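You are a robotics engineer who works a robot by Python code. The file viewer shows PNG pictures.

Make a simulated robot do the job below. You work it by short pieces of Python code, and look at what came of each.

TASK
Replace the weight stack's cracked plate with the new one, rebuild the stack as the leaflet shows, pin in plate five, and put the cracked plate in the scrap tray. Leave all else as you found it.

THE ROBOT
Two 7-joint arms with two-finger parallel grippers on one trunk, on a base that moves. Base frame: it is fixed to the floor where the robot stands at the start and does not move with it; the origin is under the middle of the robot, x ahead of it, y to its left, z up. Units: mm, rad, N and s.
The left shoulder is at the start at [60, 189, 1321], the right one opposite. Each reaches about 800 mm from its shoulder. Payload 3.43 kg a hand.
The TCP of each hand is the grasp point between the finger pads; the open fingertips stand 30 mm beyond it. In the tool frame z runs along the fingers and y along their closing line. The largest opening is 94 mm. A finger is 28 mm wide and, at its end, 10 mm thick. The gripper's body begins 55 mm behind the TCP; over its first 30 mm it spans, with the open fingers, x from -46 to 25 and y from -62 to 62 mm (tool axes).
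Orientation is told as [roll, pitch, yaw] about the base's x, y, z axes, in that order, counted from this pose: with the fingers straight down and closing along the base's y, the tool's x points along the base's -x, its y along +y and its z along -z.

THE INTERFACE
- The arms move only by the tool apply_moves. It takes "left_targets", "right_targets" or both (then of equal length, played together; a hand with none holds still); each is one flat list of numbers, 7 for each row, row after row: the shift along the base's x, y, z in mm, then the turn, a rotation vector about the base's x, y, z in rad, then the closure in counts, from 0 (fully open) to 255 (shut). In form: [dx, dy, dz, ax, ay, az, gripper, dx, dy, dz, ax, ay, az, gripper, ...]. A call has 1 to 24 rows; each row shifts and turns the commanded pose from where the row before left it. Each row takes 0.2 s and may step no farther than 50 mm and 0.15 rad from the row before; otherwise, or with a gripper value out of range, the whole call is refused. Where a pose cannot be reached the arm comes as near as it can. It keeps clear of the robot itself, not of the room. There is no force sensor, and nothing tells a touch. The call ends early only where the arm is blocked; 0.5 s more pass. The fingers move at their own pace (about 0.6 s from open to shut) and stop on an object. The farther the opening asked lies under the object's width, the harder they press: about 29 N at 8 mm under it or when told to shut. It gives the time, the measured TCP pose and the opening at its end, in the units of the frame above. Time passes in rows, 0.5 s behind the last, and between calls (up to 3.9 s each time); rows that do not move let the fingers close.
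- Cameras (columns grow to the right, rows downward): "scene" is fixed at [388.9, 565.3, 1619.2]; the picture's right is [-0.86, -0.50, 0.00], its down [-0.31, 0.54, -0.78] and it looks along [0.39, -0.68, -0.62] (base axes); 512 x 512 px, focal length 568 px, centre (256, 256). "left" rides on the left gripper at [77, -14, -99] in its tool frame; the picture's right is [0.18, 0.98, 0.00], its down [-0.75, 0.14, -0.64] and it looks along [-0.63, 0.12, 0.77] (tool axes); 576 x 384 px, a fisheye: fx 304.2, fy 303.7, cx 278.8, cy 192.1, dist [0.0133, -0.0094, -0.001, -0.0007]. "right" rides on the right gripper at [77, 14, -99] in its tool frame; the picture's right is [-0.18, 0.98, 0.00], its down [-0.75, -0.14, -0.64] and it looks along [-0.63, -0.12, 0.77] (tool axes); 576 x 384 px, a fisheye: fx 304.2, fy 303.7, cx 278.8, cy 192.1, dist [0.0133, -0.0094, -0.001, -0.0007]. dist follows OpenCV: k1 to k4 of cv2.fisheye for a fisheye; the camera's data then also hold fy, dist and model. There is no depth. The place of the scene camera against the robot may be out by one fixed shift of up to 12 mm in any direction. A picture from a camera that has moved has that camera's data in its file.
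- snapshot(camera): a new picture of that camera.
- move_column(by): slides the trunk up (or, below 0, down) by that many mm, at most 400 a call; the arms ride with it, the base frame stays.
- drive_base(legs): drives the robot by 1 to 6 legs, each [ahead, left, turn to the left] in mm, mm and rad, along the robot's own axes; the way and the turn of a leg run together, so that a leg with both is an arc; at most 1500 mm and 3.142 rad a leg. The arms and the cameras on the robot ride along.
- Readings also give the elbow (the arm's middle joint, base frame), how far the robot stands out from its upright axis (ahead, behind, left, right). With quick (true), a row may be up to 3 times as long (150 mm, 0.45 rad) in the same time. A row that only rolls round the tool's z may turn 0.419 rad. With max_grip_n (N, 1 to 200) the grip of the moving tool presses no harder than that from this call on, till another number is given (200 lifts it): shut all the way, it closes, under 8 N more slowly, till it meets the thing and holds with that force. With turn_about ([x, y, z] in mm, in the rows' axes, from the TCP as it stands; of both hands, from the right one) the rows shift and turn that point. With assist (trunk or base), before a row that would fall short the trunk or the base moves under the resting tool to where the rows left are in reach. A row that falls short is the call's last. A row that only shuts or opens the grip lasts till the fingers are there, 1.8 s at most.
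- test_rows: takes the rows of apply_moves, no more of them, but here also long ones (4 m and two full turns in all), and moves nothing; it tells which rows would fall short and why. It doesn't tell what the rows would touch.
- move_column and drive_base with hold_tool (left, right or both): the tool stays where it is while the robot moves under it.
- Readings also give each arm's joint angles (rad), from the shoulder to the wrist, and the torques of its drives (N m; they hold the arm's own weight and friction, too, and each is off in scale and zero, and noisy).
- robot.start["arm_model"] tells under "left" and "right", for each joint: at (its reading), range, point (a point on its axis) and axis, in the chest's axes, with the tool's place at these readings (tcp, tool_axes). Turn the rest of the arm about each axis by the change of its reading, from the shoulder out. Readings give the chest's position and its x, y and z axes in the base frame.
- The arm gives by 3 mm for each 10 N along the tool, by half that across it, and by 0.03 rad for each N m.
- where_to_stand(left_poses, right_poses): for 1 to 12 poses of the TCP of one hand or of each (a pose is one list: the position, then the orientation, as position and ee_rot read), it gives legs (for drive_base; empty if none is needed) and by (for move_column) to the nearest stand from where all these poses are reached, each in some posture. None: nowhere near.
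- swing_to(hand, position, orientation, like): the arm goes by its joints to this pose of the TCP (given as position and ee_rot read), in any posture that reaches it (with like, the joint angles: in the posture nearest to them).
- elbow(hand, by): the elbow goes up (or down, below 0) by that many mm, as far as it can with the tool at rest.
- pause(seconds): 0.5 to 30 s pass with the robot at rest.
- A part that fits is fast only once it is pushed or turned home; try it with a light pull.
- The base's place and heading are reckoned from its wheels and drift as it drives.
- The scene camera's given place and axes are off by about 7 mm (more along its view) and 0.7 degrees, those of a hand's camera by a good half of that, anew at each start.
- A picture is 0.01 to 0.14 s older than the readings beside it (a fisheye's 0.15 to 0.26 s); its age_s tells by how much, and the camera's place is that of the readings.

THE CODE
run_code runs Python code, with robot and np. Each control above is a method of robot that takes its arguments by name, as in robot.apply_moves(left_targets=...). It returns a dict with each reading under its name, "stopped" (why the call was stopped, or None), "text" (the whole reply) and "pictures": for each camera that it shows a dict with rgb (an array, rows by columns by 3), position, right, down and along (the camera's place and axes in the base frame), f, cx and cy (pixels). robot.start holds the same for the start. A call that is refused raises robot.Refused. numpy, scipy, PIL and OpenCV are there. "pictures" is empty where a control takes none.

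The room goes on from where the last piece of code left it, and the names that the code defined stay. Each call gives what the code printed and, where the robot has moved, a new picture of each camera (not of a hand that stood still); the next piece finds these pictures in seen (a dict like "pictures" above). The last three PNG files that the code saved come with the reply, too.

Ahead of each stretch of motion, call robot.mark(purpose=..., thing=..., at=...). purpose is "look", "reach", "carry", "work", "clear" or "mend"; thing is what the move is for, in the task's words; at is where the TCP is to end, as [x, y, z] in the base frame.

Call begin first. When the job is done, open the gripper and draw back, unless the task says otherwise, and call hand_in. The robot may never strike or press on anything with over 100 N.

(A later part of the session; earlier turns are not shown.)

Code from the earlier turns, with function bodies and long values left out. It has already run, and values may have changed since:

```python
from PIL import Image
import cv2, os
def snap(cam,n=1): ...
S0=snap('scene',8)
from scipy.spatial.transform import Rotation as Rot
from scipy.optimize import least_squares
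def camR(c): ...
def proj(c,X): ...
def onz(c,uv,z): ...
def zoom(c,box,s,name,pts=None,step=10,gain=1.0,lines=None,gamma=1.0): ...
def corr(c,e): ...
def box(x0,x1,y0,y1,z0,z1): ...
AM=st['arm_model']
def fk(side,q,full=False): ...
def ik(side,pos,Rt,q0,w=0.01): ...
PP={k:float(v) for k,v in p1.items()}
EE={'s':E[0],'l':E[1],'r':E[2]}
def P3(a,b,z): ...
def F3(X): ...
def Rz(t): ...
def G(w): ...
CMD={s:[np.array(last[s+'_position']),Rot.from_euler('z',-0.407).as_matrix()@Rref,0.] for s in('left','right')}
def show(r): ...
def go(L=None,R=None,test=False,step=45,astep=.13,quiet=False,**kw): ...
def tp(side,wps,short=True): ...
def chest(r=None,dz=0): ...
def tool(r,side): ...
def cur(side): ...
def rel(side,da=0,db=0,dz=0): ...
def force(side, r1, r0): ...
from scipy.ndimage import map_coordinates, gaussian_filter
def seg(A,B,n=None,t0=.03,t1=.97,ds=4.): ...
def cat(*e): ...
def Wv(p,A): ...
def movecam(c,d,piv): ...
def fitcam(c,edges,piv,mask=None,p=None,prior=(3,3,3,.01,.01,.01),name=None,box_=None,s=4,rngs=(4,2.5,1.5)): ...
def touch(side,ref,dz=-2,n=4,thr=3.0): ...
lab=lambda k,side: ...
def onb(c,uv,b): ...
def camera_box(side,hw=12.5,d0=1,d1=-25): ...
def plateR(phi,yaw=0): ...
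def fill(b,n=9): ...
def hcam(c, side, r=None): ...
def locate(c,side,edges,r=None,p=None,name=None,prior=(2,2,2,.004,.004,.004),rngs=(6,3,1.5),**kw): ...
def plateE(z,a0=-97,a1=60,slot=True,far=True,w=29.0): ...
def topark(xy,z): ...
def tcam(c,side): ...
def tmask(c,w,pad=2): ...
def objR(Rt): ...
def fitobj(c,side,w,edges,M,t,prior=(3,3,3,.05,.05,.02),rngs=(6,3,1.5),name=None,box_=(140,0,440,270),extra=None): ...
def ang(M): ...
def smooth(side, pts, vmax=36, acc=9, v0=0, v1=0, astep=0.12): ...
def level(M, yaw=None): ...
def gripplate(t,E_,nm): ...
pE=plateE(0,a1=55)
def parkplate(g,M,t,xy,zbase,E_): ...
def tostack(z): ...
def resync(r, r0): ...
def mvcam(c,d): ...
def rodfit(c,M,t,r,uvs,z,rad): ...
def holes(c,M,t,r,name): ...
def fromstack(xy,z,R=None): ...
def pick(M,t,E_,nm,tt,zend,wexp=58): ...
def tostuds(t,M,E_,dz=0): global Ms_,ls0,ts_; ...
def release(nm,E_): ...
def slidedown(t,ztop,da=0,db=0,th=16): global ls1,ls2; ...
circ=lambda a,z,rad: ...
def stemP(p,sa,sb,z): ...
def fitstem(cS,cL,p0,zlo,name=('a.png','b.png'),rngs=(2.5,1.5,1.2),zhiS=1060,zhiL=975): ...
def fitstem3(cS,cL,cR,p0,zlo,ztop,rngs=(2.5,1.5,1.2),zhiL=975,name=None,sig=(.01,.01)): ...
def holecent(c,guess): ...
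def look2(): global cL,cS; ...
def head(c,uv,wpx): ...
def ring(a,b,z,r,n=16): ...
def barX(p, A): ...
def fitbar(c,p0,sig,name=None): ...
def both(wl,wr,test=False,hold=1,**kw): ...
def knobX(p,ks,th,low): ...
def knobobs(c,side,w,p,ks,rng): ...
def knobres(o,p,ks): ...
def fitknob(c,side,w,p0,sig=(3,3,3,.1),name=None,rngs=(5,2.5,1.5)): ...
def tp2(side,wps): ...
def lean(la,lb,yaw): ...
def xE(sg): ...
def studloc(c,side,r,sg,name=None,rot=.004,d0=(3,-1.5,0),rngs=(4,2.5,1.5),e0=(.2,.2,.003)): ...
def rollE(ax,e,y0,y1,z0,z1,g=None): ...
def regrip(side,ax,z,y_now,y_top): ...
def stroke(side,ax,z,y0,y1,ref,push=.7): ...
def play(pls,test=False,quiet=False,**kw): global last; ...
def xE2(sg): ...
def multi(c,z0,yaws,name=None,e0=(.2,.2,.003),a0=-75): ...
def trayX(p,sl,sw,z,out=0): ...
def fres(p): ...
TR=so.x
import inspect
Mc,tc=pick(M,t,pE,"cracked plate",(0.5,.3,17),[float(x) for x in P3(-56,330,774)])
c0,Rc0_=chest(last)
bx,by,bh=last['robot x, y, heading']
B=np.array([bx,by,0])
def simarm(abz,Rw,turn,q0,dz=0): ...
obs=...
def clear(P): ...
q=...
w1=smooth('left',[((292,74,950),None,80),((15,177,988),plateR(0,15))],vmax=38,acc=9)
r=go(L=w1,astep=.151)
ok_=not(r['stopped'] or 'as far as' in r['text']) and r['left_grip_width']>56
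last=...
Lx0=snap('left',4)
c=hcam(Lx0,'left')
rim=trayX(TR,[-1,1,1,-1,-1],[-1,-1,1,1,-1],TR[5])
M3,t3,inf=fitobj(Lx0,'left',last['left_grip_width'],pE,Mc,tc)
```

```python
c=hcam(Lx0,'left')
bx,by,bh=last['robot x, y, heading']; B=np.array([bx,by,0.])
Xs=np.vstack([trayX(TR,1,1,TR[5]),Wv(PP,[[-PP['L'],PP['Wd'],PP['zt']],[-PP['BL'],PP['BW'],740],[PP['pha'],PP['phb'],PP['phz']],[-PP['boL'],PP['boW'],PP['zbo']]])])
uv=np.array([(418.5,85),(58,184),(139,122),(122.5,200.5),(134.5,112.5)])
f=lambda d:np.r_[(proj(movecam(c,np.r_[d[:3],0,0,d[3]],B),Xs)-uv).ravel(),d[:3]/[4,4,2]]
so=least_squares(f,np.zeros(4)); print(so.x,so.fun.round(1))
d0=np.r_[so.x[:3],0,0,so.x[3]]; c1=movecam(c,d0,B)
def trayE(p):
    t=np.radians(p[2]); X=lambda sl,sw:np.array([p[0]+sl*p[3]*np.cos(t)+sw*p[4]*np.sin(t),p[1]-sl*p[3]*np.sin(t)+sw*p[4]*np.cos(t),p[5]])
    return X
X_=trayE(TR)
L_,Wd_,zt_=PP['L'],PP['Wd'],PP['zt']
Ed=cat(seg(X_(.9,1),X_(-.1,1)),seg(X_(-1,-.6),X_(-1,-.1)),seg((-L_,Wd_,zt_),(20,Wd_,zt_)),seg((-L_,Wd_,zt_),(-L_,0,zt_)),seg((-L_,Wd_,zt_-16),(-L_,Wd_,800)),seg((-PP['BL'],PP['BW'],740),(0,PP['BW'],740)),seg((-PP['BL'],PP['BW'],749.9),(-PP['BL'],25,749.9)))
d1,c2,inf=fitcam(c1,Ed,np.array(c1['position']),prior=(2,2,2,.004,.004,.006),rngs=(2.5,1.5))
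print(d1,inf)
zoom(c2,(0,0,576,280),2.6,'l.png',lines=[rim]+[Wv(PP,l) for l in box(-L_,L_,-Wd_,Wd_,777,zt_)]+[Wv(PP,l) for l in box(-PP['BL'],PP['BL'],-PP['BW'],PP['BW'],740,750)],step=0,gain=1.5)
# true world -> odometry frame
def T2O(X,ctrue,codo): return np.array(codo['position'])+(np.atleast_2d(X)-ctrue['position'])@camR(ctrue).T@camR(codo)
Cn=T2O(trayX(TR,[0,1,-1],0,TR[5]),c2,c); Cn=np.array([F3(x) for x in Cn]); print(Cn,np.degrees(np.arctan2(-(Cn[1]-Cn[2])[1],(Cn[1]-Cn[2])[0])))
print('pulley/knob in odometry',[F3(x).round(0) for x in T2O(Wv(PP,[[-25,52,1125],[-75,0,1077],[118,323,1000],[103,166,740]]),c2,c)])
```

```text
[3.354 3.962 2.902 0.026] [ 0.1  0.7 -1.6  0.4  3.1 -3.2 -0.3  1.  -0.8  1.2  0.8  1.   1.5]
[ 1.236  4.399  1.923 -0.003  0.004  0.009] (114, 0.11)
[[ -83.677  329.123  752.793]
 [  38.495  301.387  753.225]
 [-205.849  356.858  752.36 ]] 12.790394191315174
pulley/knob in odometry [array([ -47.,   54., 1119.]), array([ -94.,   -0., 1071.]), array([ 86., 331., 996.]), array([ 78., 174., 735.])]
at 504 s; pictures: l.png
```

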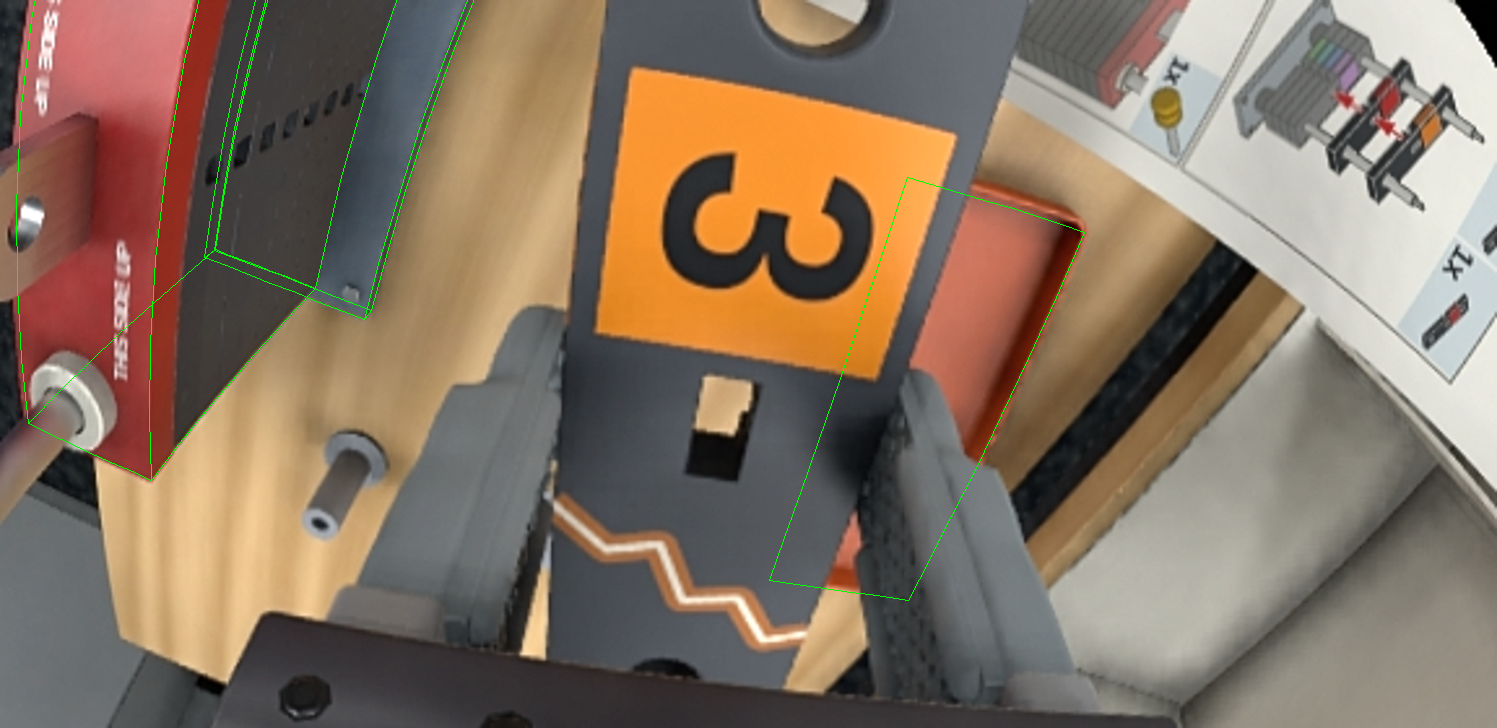

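```python
robot.mark(purpose="carry",thing="cracked plate",at=[float(x) for x in P3(-82,329,772)])
w2=smooth('left',[((-82,326,915),plateR(0,13.1),70),((-83.5,329,812),plateR(0,13.1))],vmax=28,acc=7)
tt_=tp('left',w2); print(len(w2),tt_)
if tt_.startswith('every'):
    r=go(L=w2+[(None,None,None)],astep=.151); rA=last
    Lx1=snap('left',4); Sx_=snap('scene',4)
    zoom(Sx_,(180,100,512,400),4,'s.png',step=0,gain=1.4)
    zoom(Lx1,(100,0,480,280),3.6,'l.png',step=20,gain=1.4)
```

```text
15 every row is in reach
left at [-84.9 327.8 811.4] err [-1.4 -1.2 -0.6] rot err deg [-0.6   0.2  -0.12] w 57.8 q [1.471, 1.299, 0.26, 0.806, -0.003, 0.764, -1.461] tq [-0.2, -24.03, -14.8, -7.78, -0.01, -0.03, -0.02] elbow [-110.  109. 1188.]
right at [-532.8 -485.8  986.2] err [ 0.3 -1.  -2.5] rot err deg [0.19 0.21 0.28] w 50.2 q [-0.035, 0.168, 0.635, 1.883, -0.002, 0.459, 1.091] tq [0.49, -9.93, -8.45, -3.75, 0.08, 0.1, -0.01] elbow [-387. -527. 1419.]
t 507.9 stopped None chest [-130.7 -394.3 1177.7]
at 508 s; pictures: scene, left, s.png, l.png
```

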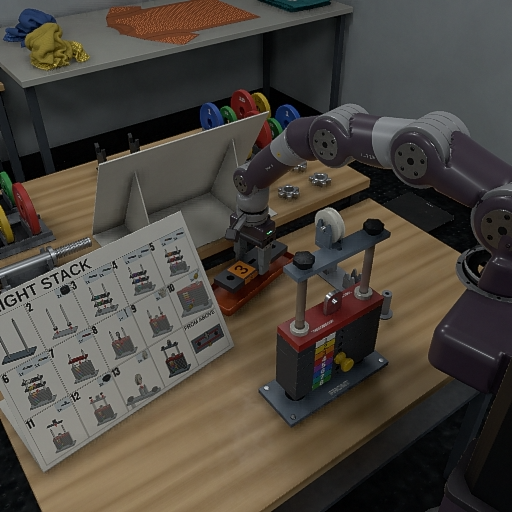

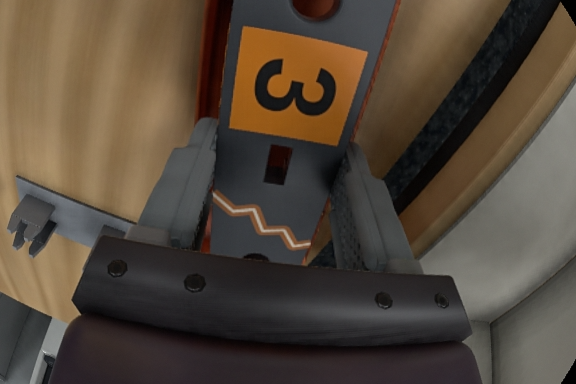

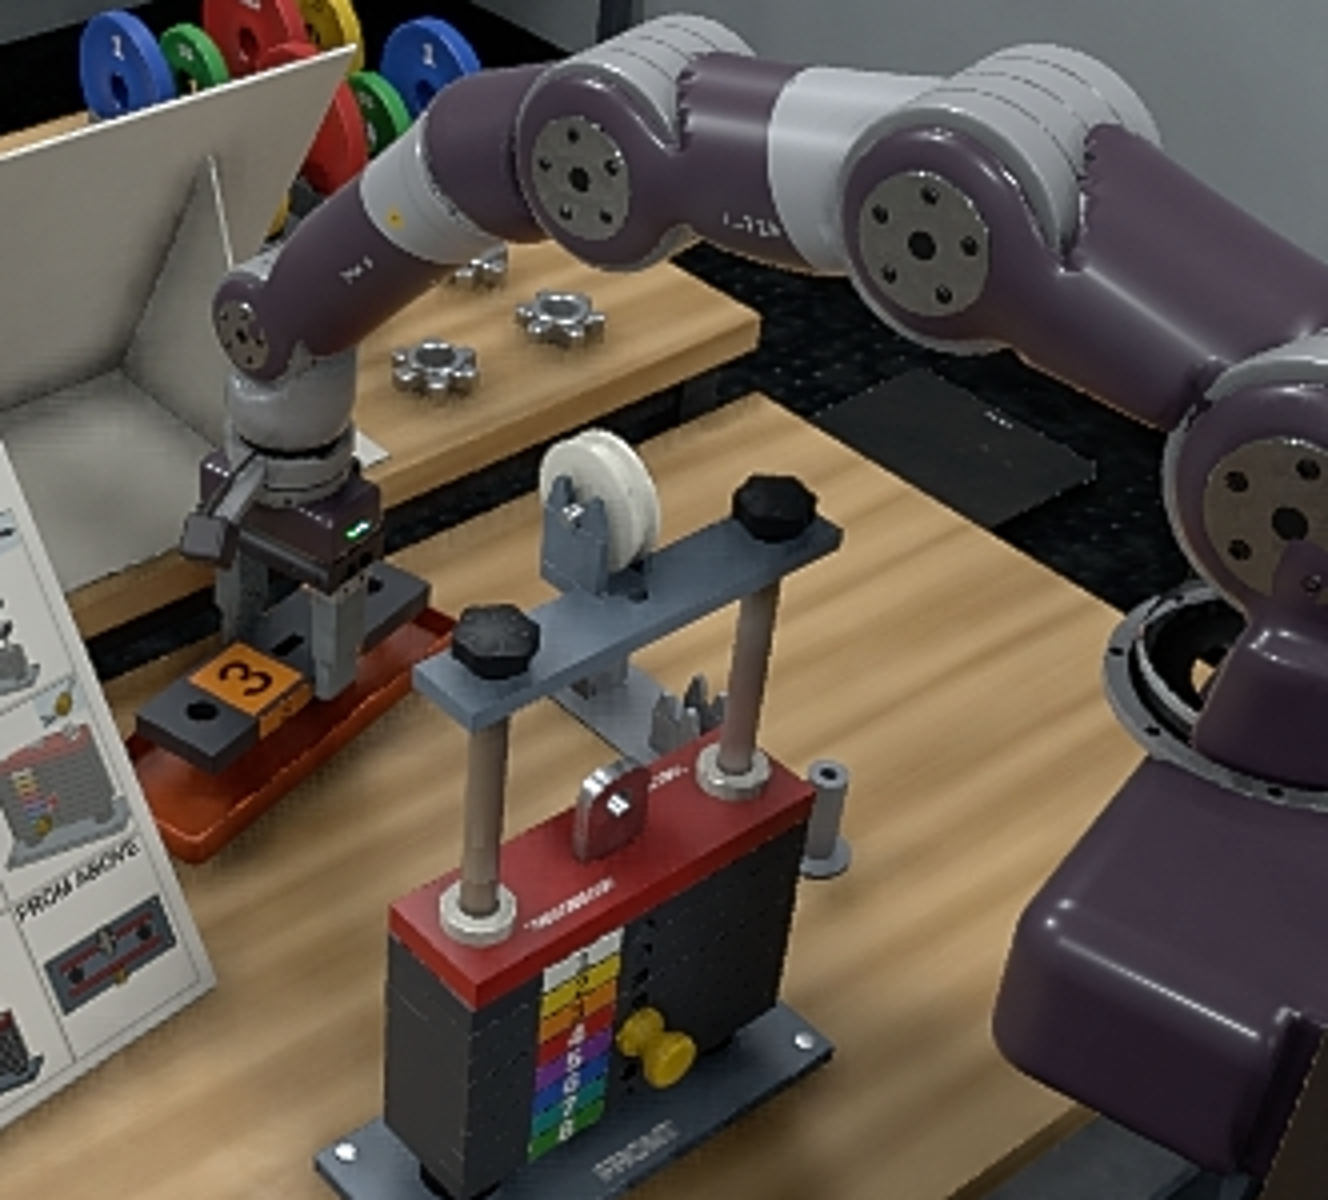

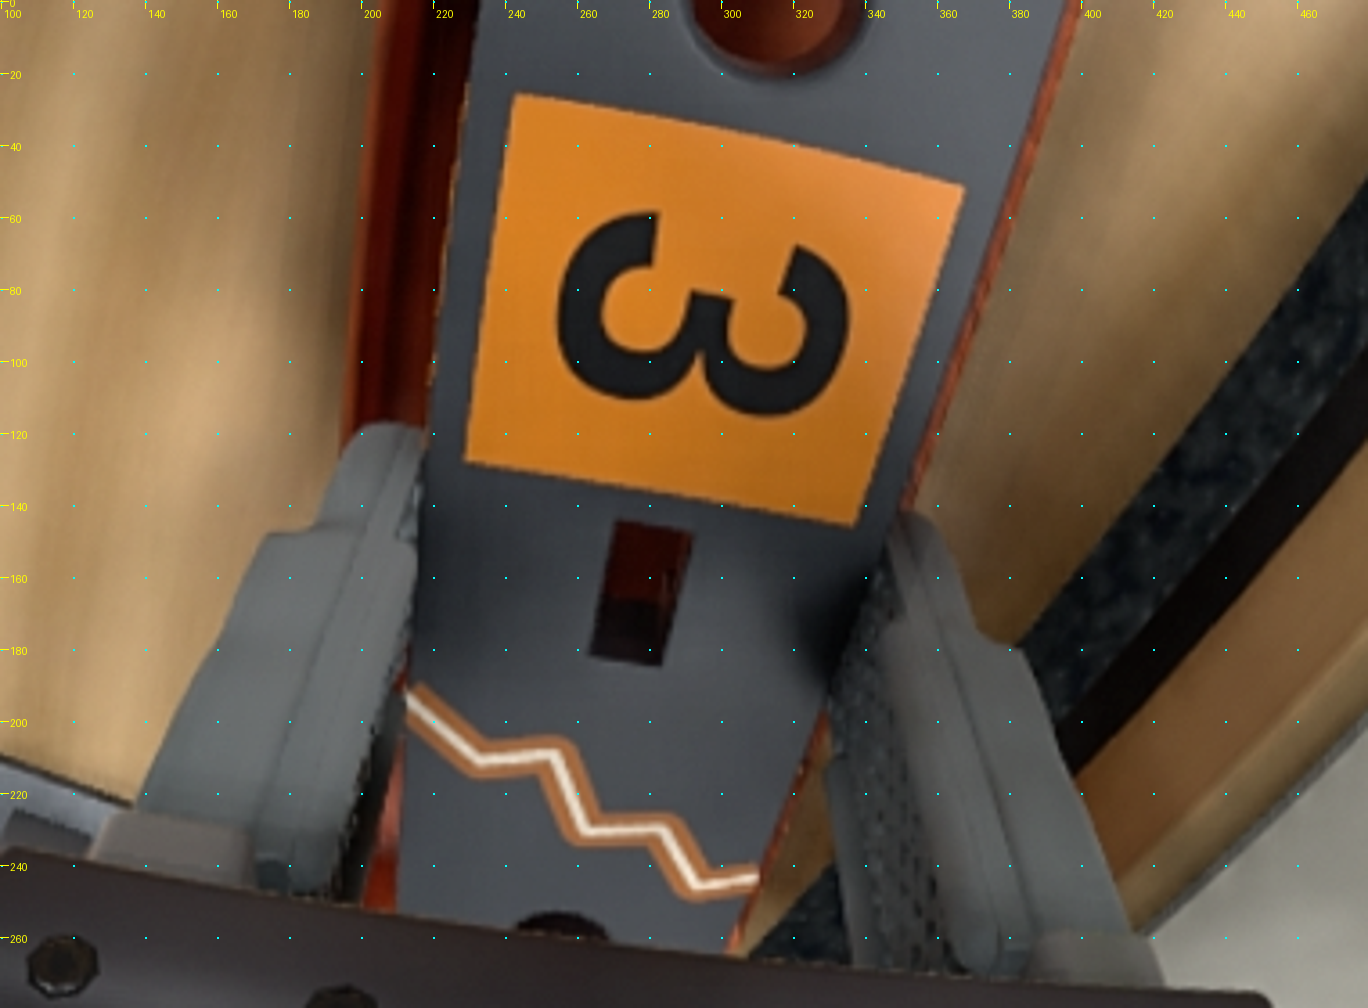

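```python
c=hcam(Lx1,'left')
im=Lx1['rgb'].astype(float)
def edge_u(v,u0,u1):
    us=np.arange(u0,u1,.25); pr=np.stack([np.mean([map_coordinates(im[...,k],[np.full_like(us,v+dv),us],order=3) for dv in(-1,0,1)],0) for k in range(3)],-1)
    g=np.abs(pr[4:,1]-pr[:-4,1]); return us[2+g.argmax()],pr
T_,R_=tool(last,'left')
Lp=[(edge_u(v,204-v*.083-5,204-v*.083+2.5)[0],v) for v in range(4,120,12)]
Rp=[(edge_u(v,u-2.5,u+4)[0],v) for v,u in[(5,398),(20,394),(40,388),(60,381.5),(80,375),(100,368),(120,361),(135,356),(210,328),(230,319),(250,310)]]
print(Lp,Rp)
for z in(754,758):
    A=np.array([R_.T@(onz(c,p,z)-T_) for p in Lp]); Bq=np.array([R_.T@(onz(c,p,z)-T_) for p in Rp])
    fa=np.polyfit(A[:,0],A[:,1],1); fb=np.polyfit(Bq[:,0],Bq[:,1],1)
    print(z,fa,np.degrees(fa[0]),fb,np.degrees(fb[0]),'width',fb[1]-fa[1],'centre y',(fa[1]+fb[1])/2, 'straight down y', (R_.T@np.array([0,0,-(T_[2]-z)]))[1])
    print(A[:,0].round(0),Bq[:,0].round(0),(Bq[:,1]-np.polyval(fb,Bq[:,0])).round(1))
zoom(Lx1,(170,0,250,130),8,'l.png',step=10,gain=2)
zoom(Lx1,(330,0,410,150),8,'l2.png',step=10,gain=1.6)
cs=corr(Sx_,EE['s']); zoom(cs,(205,225,305,325),10,'s.png',step=10,gain=1.6,lines=[rim])
```

```text
[(np.float64(205.418), 4), (np.float64(203.922), 16), (np.float64(203.426), 28), (np.float64(202.43), 40), (np.float64(201.434), 52), (np.float64(200.438), 64), (np.float64(199.442), 76), (np.float64(198.446), 88), (np.float64(197.45), 100), (np.float64(194.704), 112)] [(np.float64(399.25), 5), (np.float64(394.5), 20), (np.float64(388.25), 40), (np.float64(382.25), 60), (np.float64(374.5), 80), (np.float64(367.5), 100), (np.float64(361.25), 120), (np.float64(354.75), 135), (np.float64(330.75), 210), (np.float64(317.25), 230), (np.float64(309.5), 250)]
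754 [  0.001 -46.998] 0.07399504263180787 [ 0.    47.194] 0.01000511250820511 width 94.19154575256209 centre y 0.09780505993653676 straight down y -0.6313869511500952
[62. 56. 49. 43. 36. 29. 23. 15.  8.  0.] [  82.   74.   62.   51.   38.   26.   13.    2.  -59.  -81. -106.] [-0.  -0.1 -0.   0.3 -0.3 -0.3  0.1 -0.5  2.8 -1.2 -0.8]
758 [  0.001 -46.154] 0.07399504263169714 [ 0.    45.635] 0.010005112508207684 width 91.78858183650259 centre y -0.25933872505320466 straight down y -0.5873878604776147
[62. 56. 50. 44. 37. 31. 24. 17. 10.  2.] [  82.   74.   63.   51.   39.   27.   14.    4.  -56.  -77. -101.] [-0.  -0.1 -0.   0.3 -0.3 -0.3  0.1 -0.5  2.7 -1.1 -0.8]
at 508 s; pictures: l.png, l2.png, s.png
```

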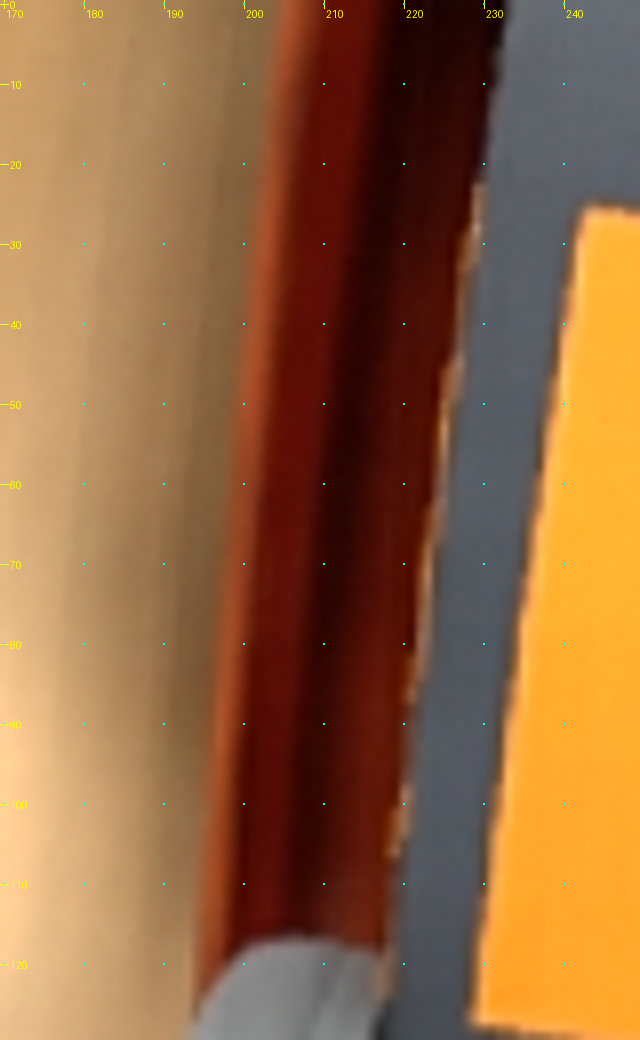

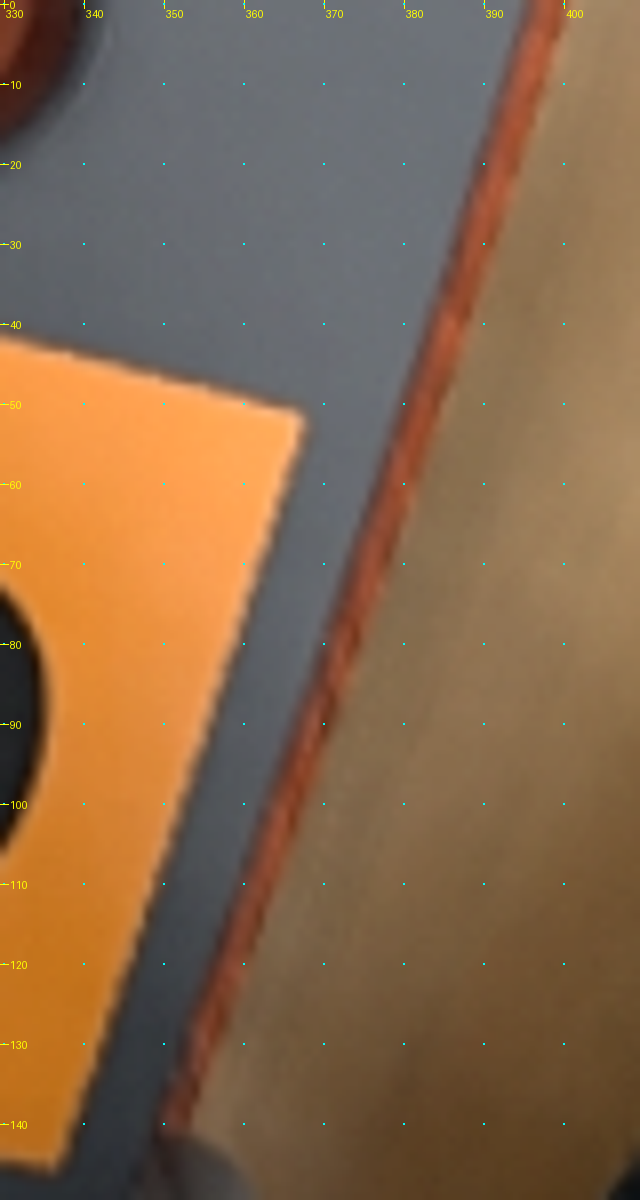

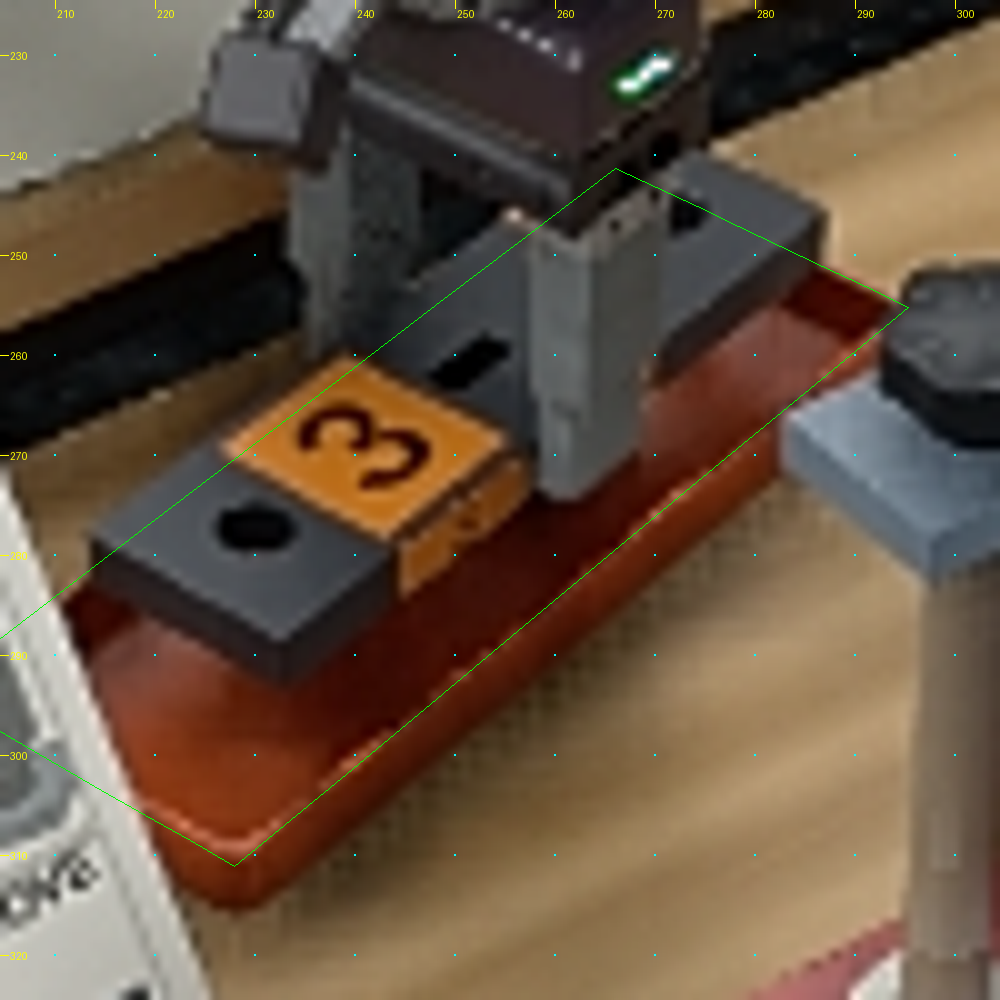

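```python
w3=smooth('left',[((-83.5,329.3,777),None)],vmax=10,acc=5)
r=go(L=w3+[(None,None,None)],astep=.151,quiet=True); rB=last
print(F3(last['left_position']),'F',force('left',last,rA),last['left_grip_width'])
c=snap('left',3); print(fitobj(c,'left',last['left_grip_width'],pE,M3,t3)[1:], ang(fitobj(c,'left',last['left_grip_width'],pE,M3,t3)[0]))
zoom(c,(100,0,480,280),3.2,'l.png',step=0,gain=1.5)
zoom(snap('scene',4),(205,225,305,325),9,'s.png',step=0,gain=1.6)
```

```text
[-84.199 327.406 776.   ] F [ 0.2 -0.3  1.1] 57.8
(array([ 0.175,  0.268, 15.73 ]), (50, 0.23)) [ 0.49 -4.08  0.13]
at 510 s; pictures: scene, left, l.png, s.png
```

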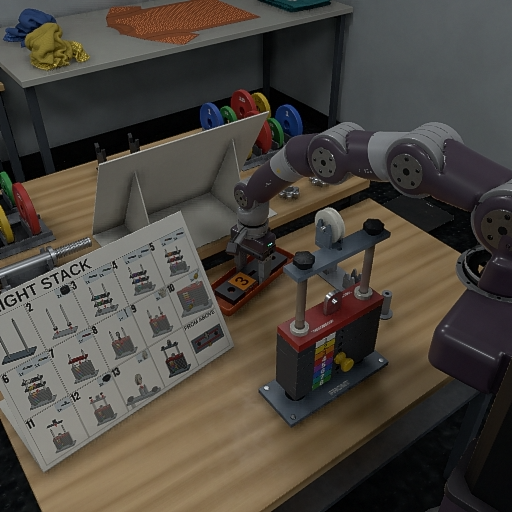

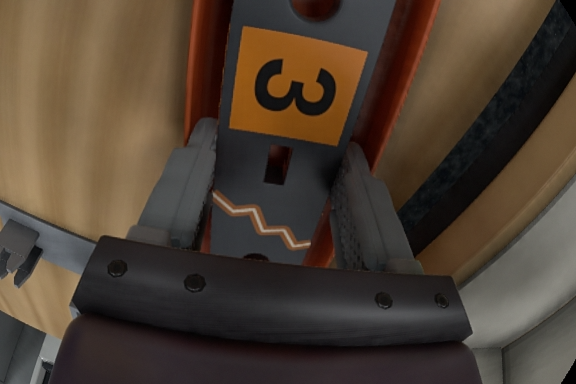

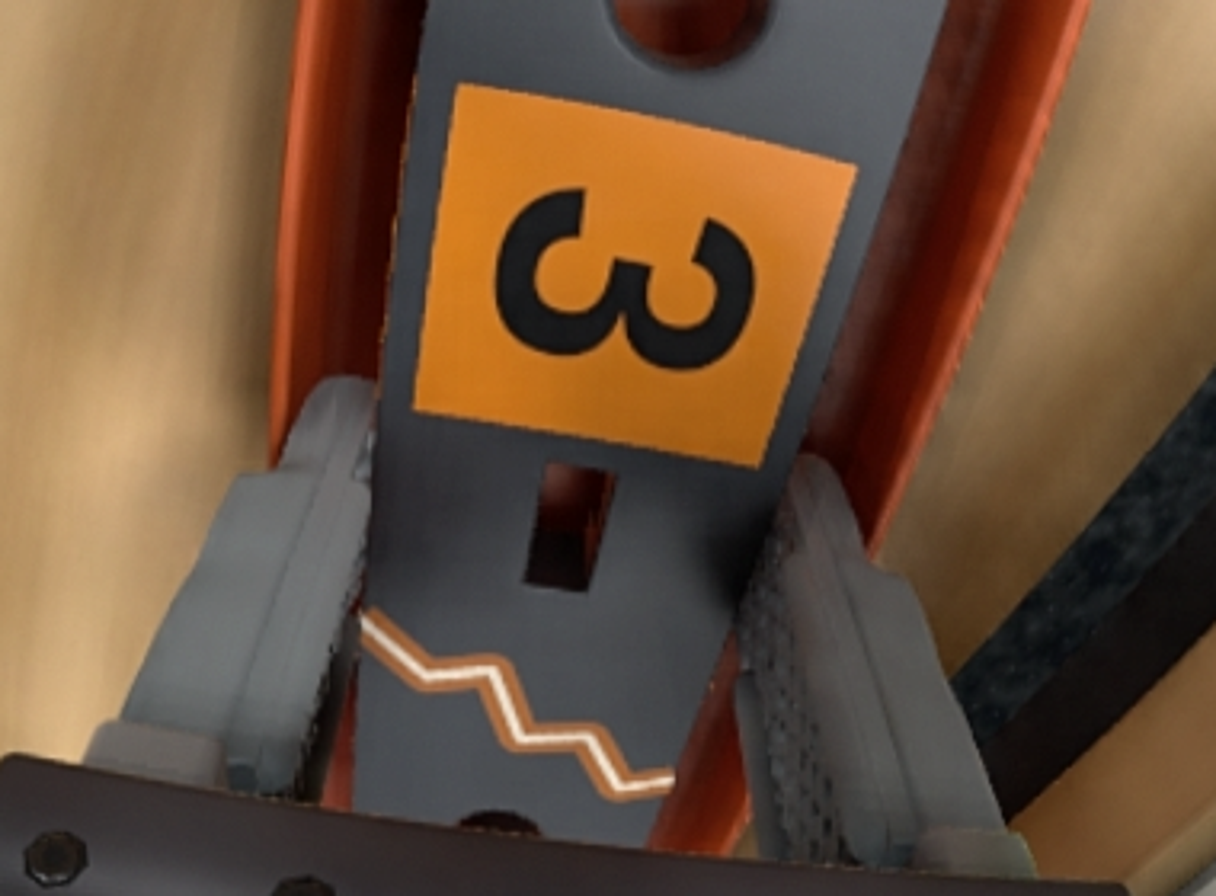

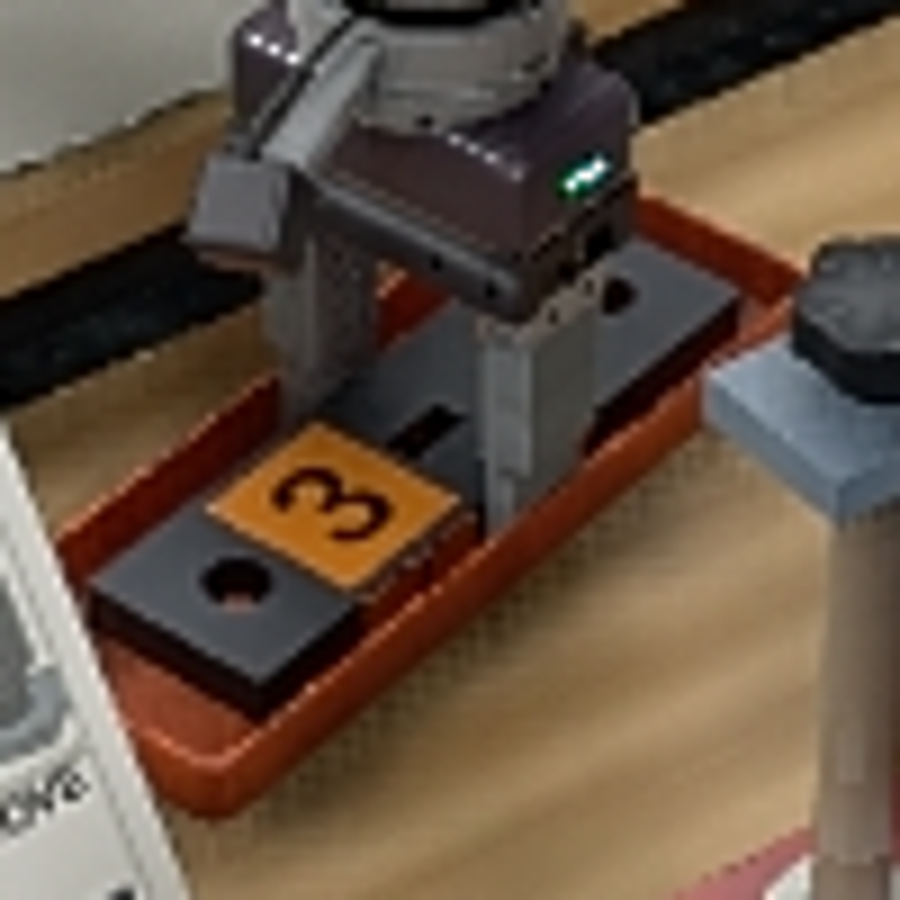

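```python
for k in range(4):
    r=go(L=[(rel('left',0,0,-3),None,None,3),(None,None,None)],quiet=True)
    F=force('left',last,rB); print(cur('left'),F3(last['left_position']),F,last['left_grip_width'])
    if F[2]>6: break
c=snap('left',3); zoom(c,(100,0,480,280),3.2,'l.png',step=0,gain=1.5)
zoom(snap('scene',4),(205,225,305,325),9,'s.png',step=0,gain=1.6)
```

```text
[-83.5 329.3 774. ] [-83.539 326.676 775.7  ] [-1.6 -0.5  6.7] 57.8
at 510 s; pictures: scene, l.png, s.png
```

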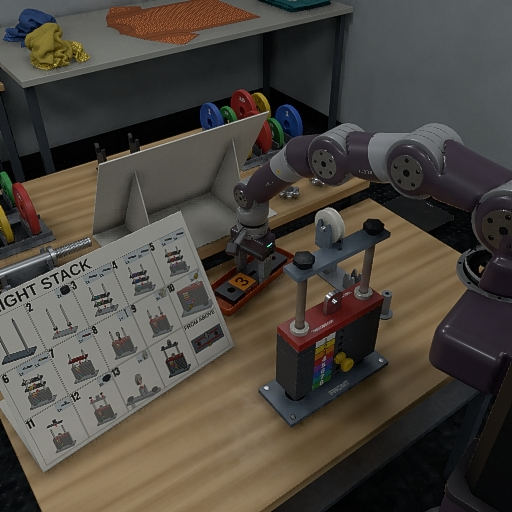

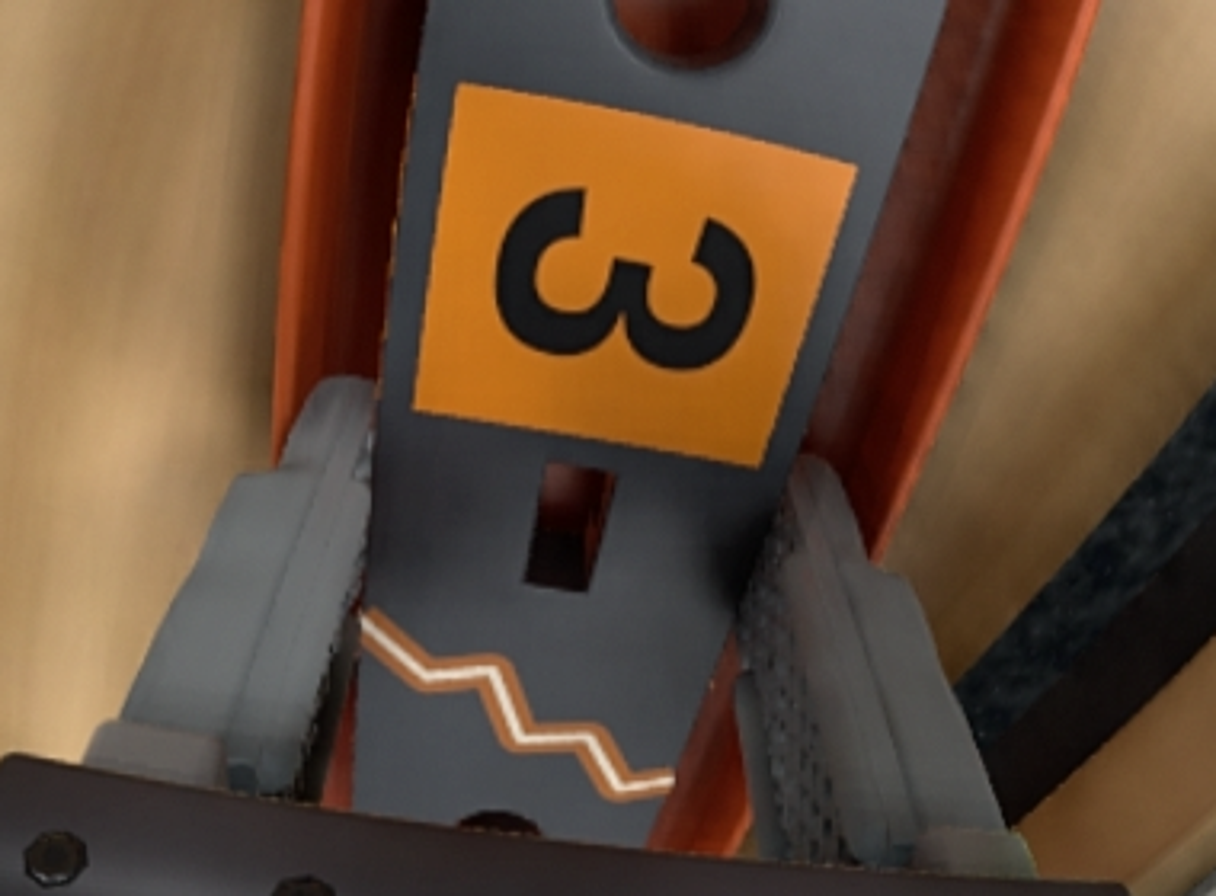

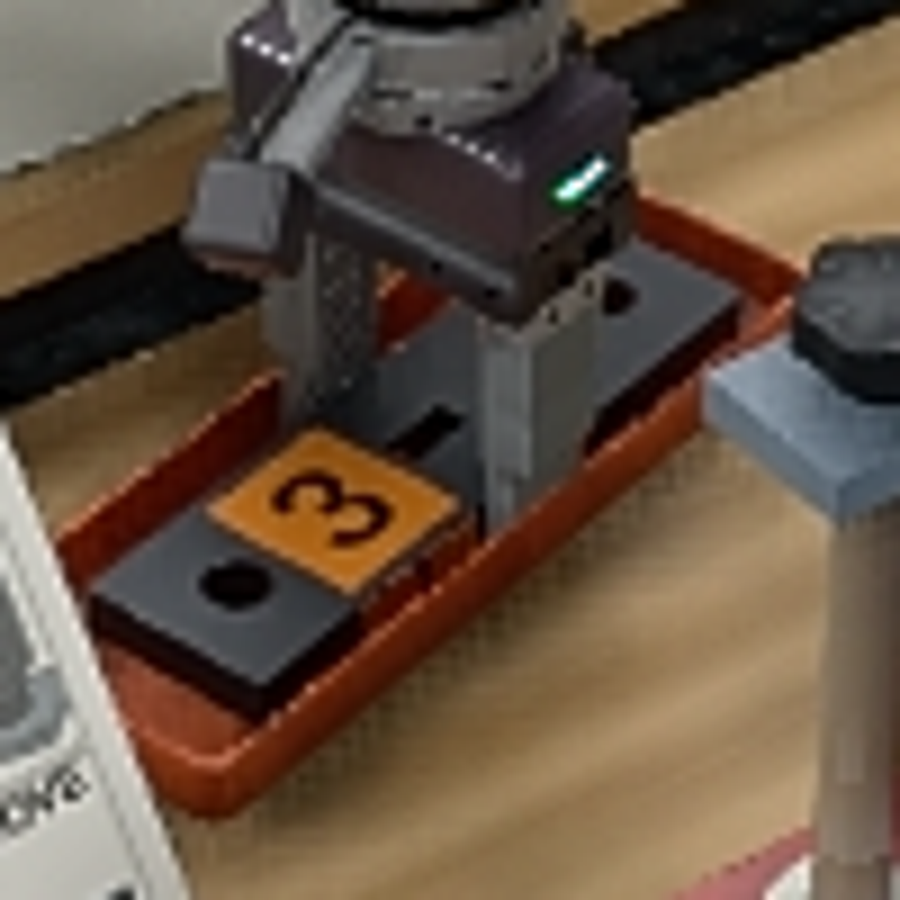

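```python
end=(-135,275,965)
robot.mark(purpose="clear",thing="cracked plate",at=[float(x) for x in P3(*end)])
r=go(L=[(rel('left',0,-.8,1.5),None,G(62.5),3),(None,None,G(62.5))],quiet=True); print(F3(last['left_position']),last['left_grip_width'])
if last['left_grip_width']>60:
    p=cur('left')
    w4=smooth('left',[((p[0],p[1],860),None,45),(end,None)],vmax=30,acc=6)
    w4=[(w[0],w[1],(G(62.5) if w[0][2]<810 else float(np.interp(w[0][2],[810,900],[G(62.5),0]))),w[3]) for w in w4]
    t_=tp('left',w4); print(t_)
    if t_.startswith('every'):
        r=go(L=w4+[(None,None,0)],astep=.151)
Send=snap('scene',4); zoom(Send,(180,180,440,440),4.5,'s.png',step=0,gain=1.4)
Lend=snap('left',4); zoom(Lend,(0,0,576,300),2.4,'l.png',step=0,gain=1.4)
```

```text
[-83.549 327.884 775.2  ] 63.0
every row is in reach
left at [-134.8  272.4  963.1] err [ 0.2 -2.6 -1.9] rot err deg [-0.41  0.27 -0.  ] w 93.8 q [1.377, 0.691, 0.401, 1.286, -0.009, 0.754, -1.361] tq [-0.29, -14.72, -9.84, -4.7, 0.03, -0.13, 0.01] elbow [-141.   57. 1341.]
right at [-533.9 -487.9  986.8] err [-0.7 -3.  -1.9] rot err deg [0.15 0.25 0.28] w 50.2 q [-0.04, 0.168, 0.635, 1.883, -0.003, 0.459, 1.098] tq [0.24, -10.02, -8.56, -3.69, 0.08, 0.09, 0.03] elbow [-390. -528. 1420.]
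t 514.7 stopped None chest [-129.6 -396.4 1176.8]
at 515 s; pictures: scene, left, s.png, l.png
```

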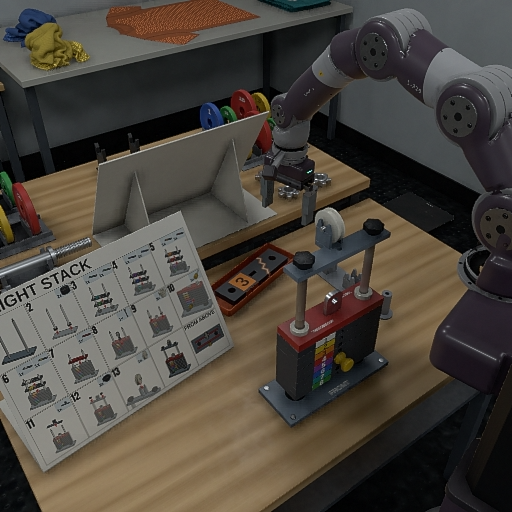

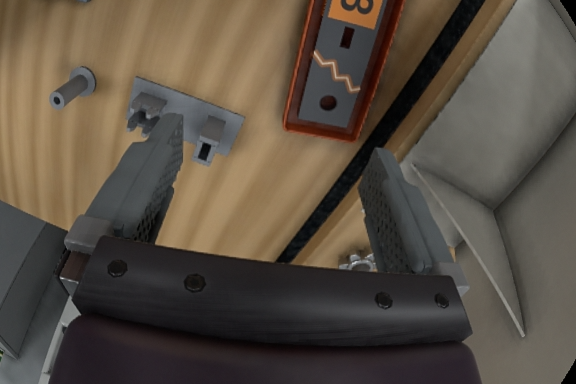

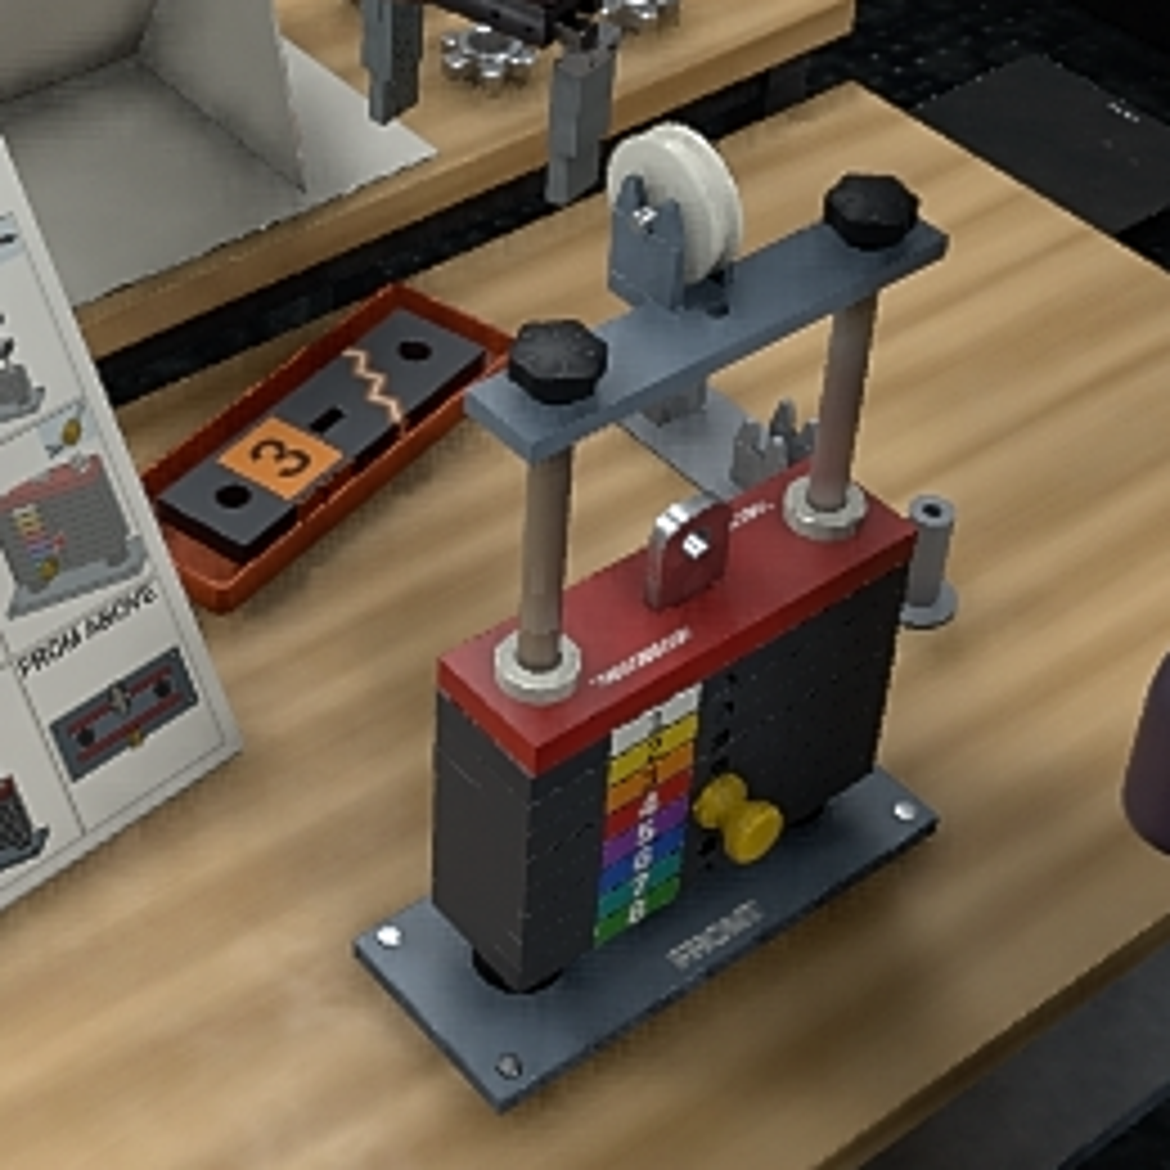

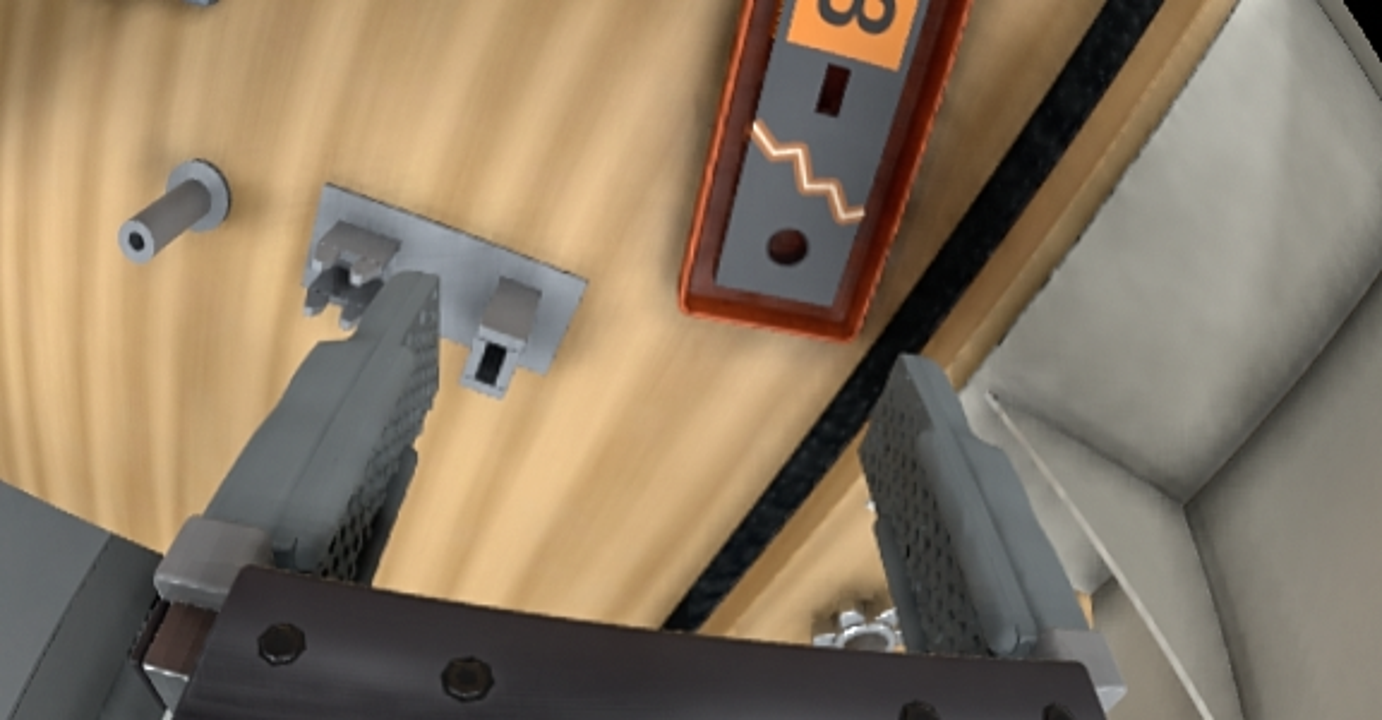

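```python
a=Image.fromarray(S0['rgb']).resize((900,900),Image.BICUBIC); b=Image.fromarray(Send['rgb']).resize((900,900),Image.BICUBIC)
im=Image.new('RGB',(1800,900)); im.paste(a,(0,0)); im.paste(b,(900,0)); im.save('cmp.png')
bx_=(250,195,410,430)
a=Image.fromarray(S0['rgb']).crop(bx_).resize((720,1058),Image.BICUBIC); b=Image.fromarray(Send['rgb']).crop(bx_).resize((720,1058),Image.BICUBIC)
im=Image.new('RGB',(1440,1058)); im.paste(a,(0,0)); im.paste(b,(720,0)); im.save('cmp2.png')
d=np.abs(cv2.GaussianBlur(S0['rgb'].astype(float),(0,0),1)-cv2.GaussianBlur(Send['rgb'].astype(float),(0,0),1)).max(2)
Image.fromarray(np.clip(d*4,0,255).astype(np.uint8)).resize((1024,1024)).save('d.png')
```

```text
at 515 s; pictures: cmp.png, cmp2.png, d.png
```

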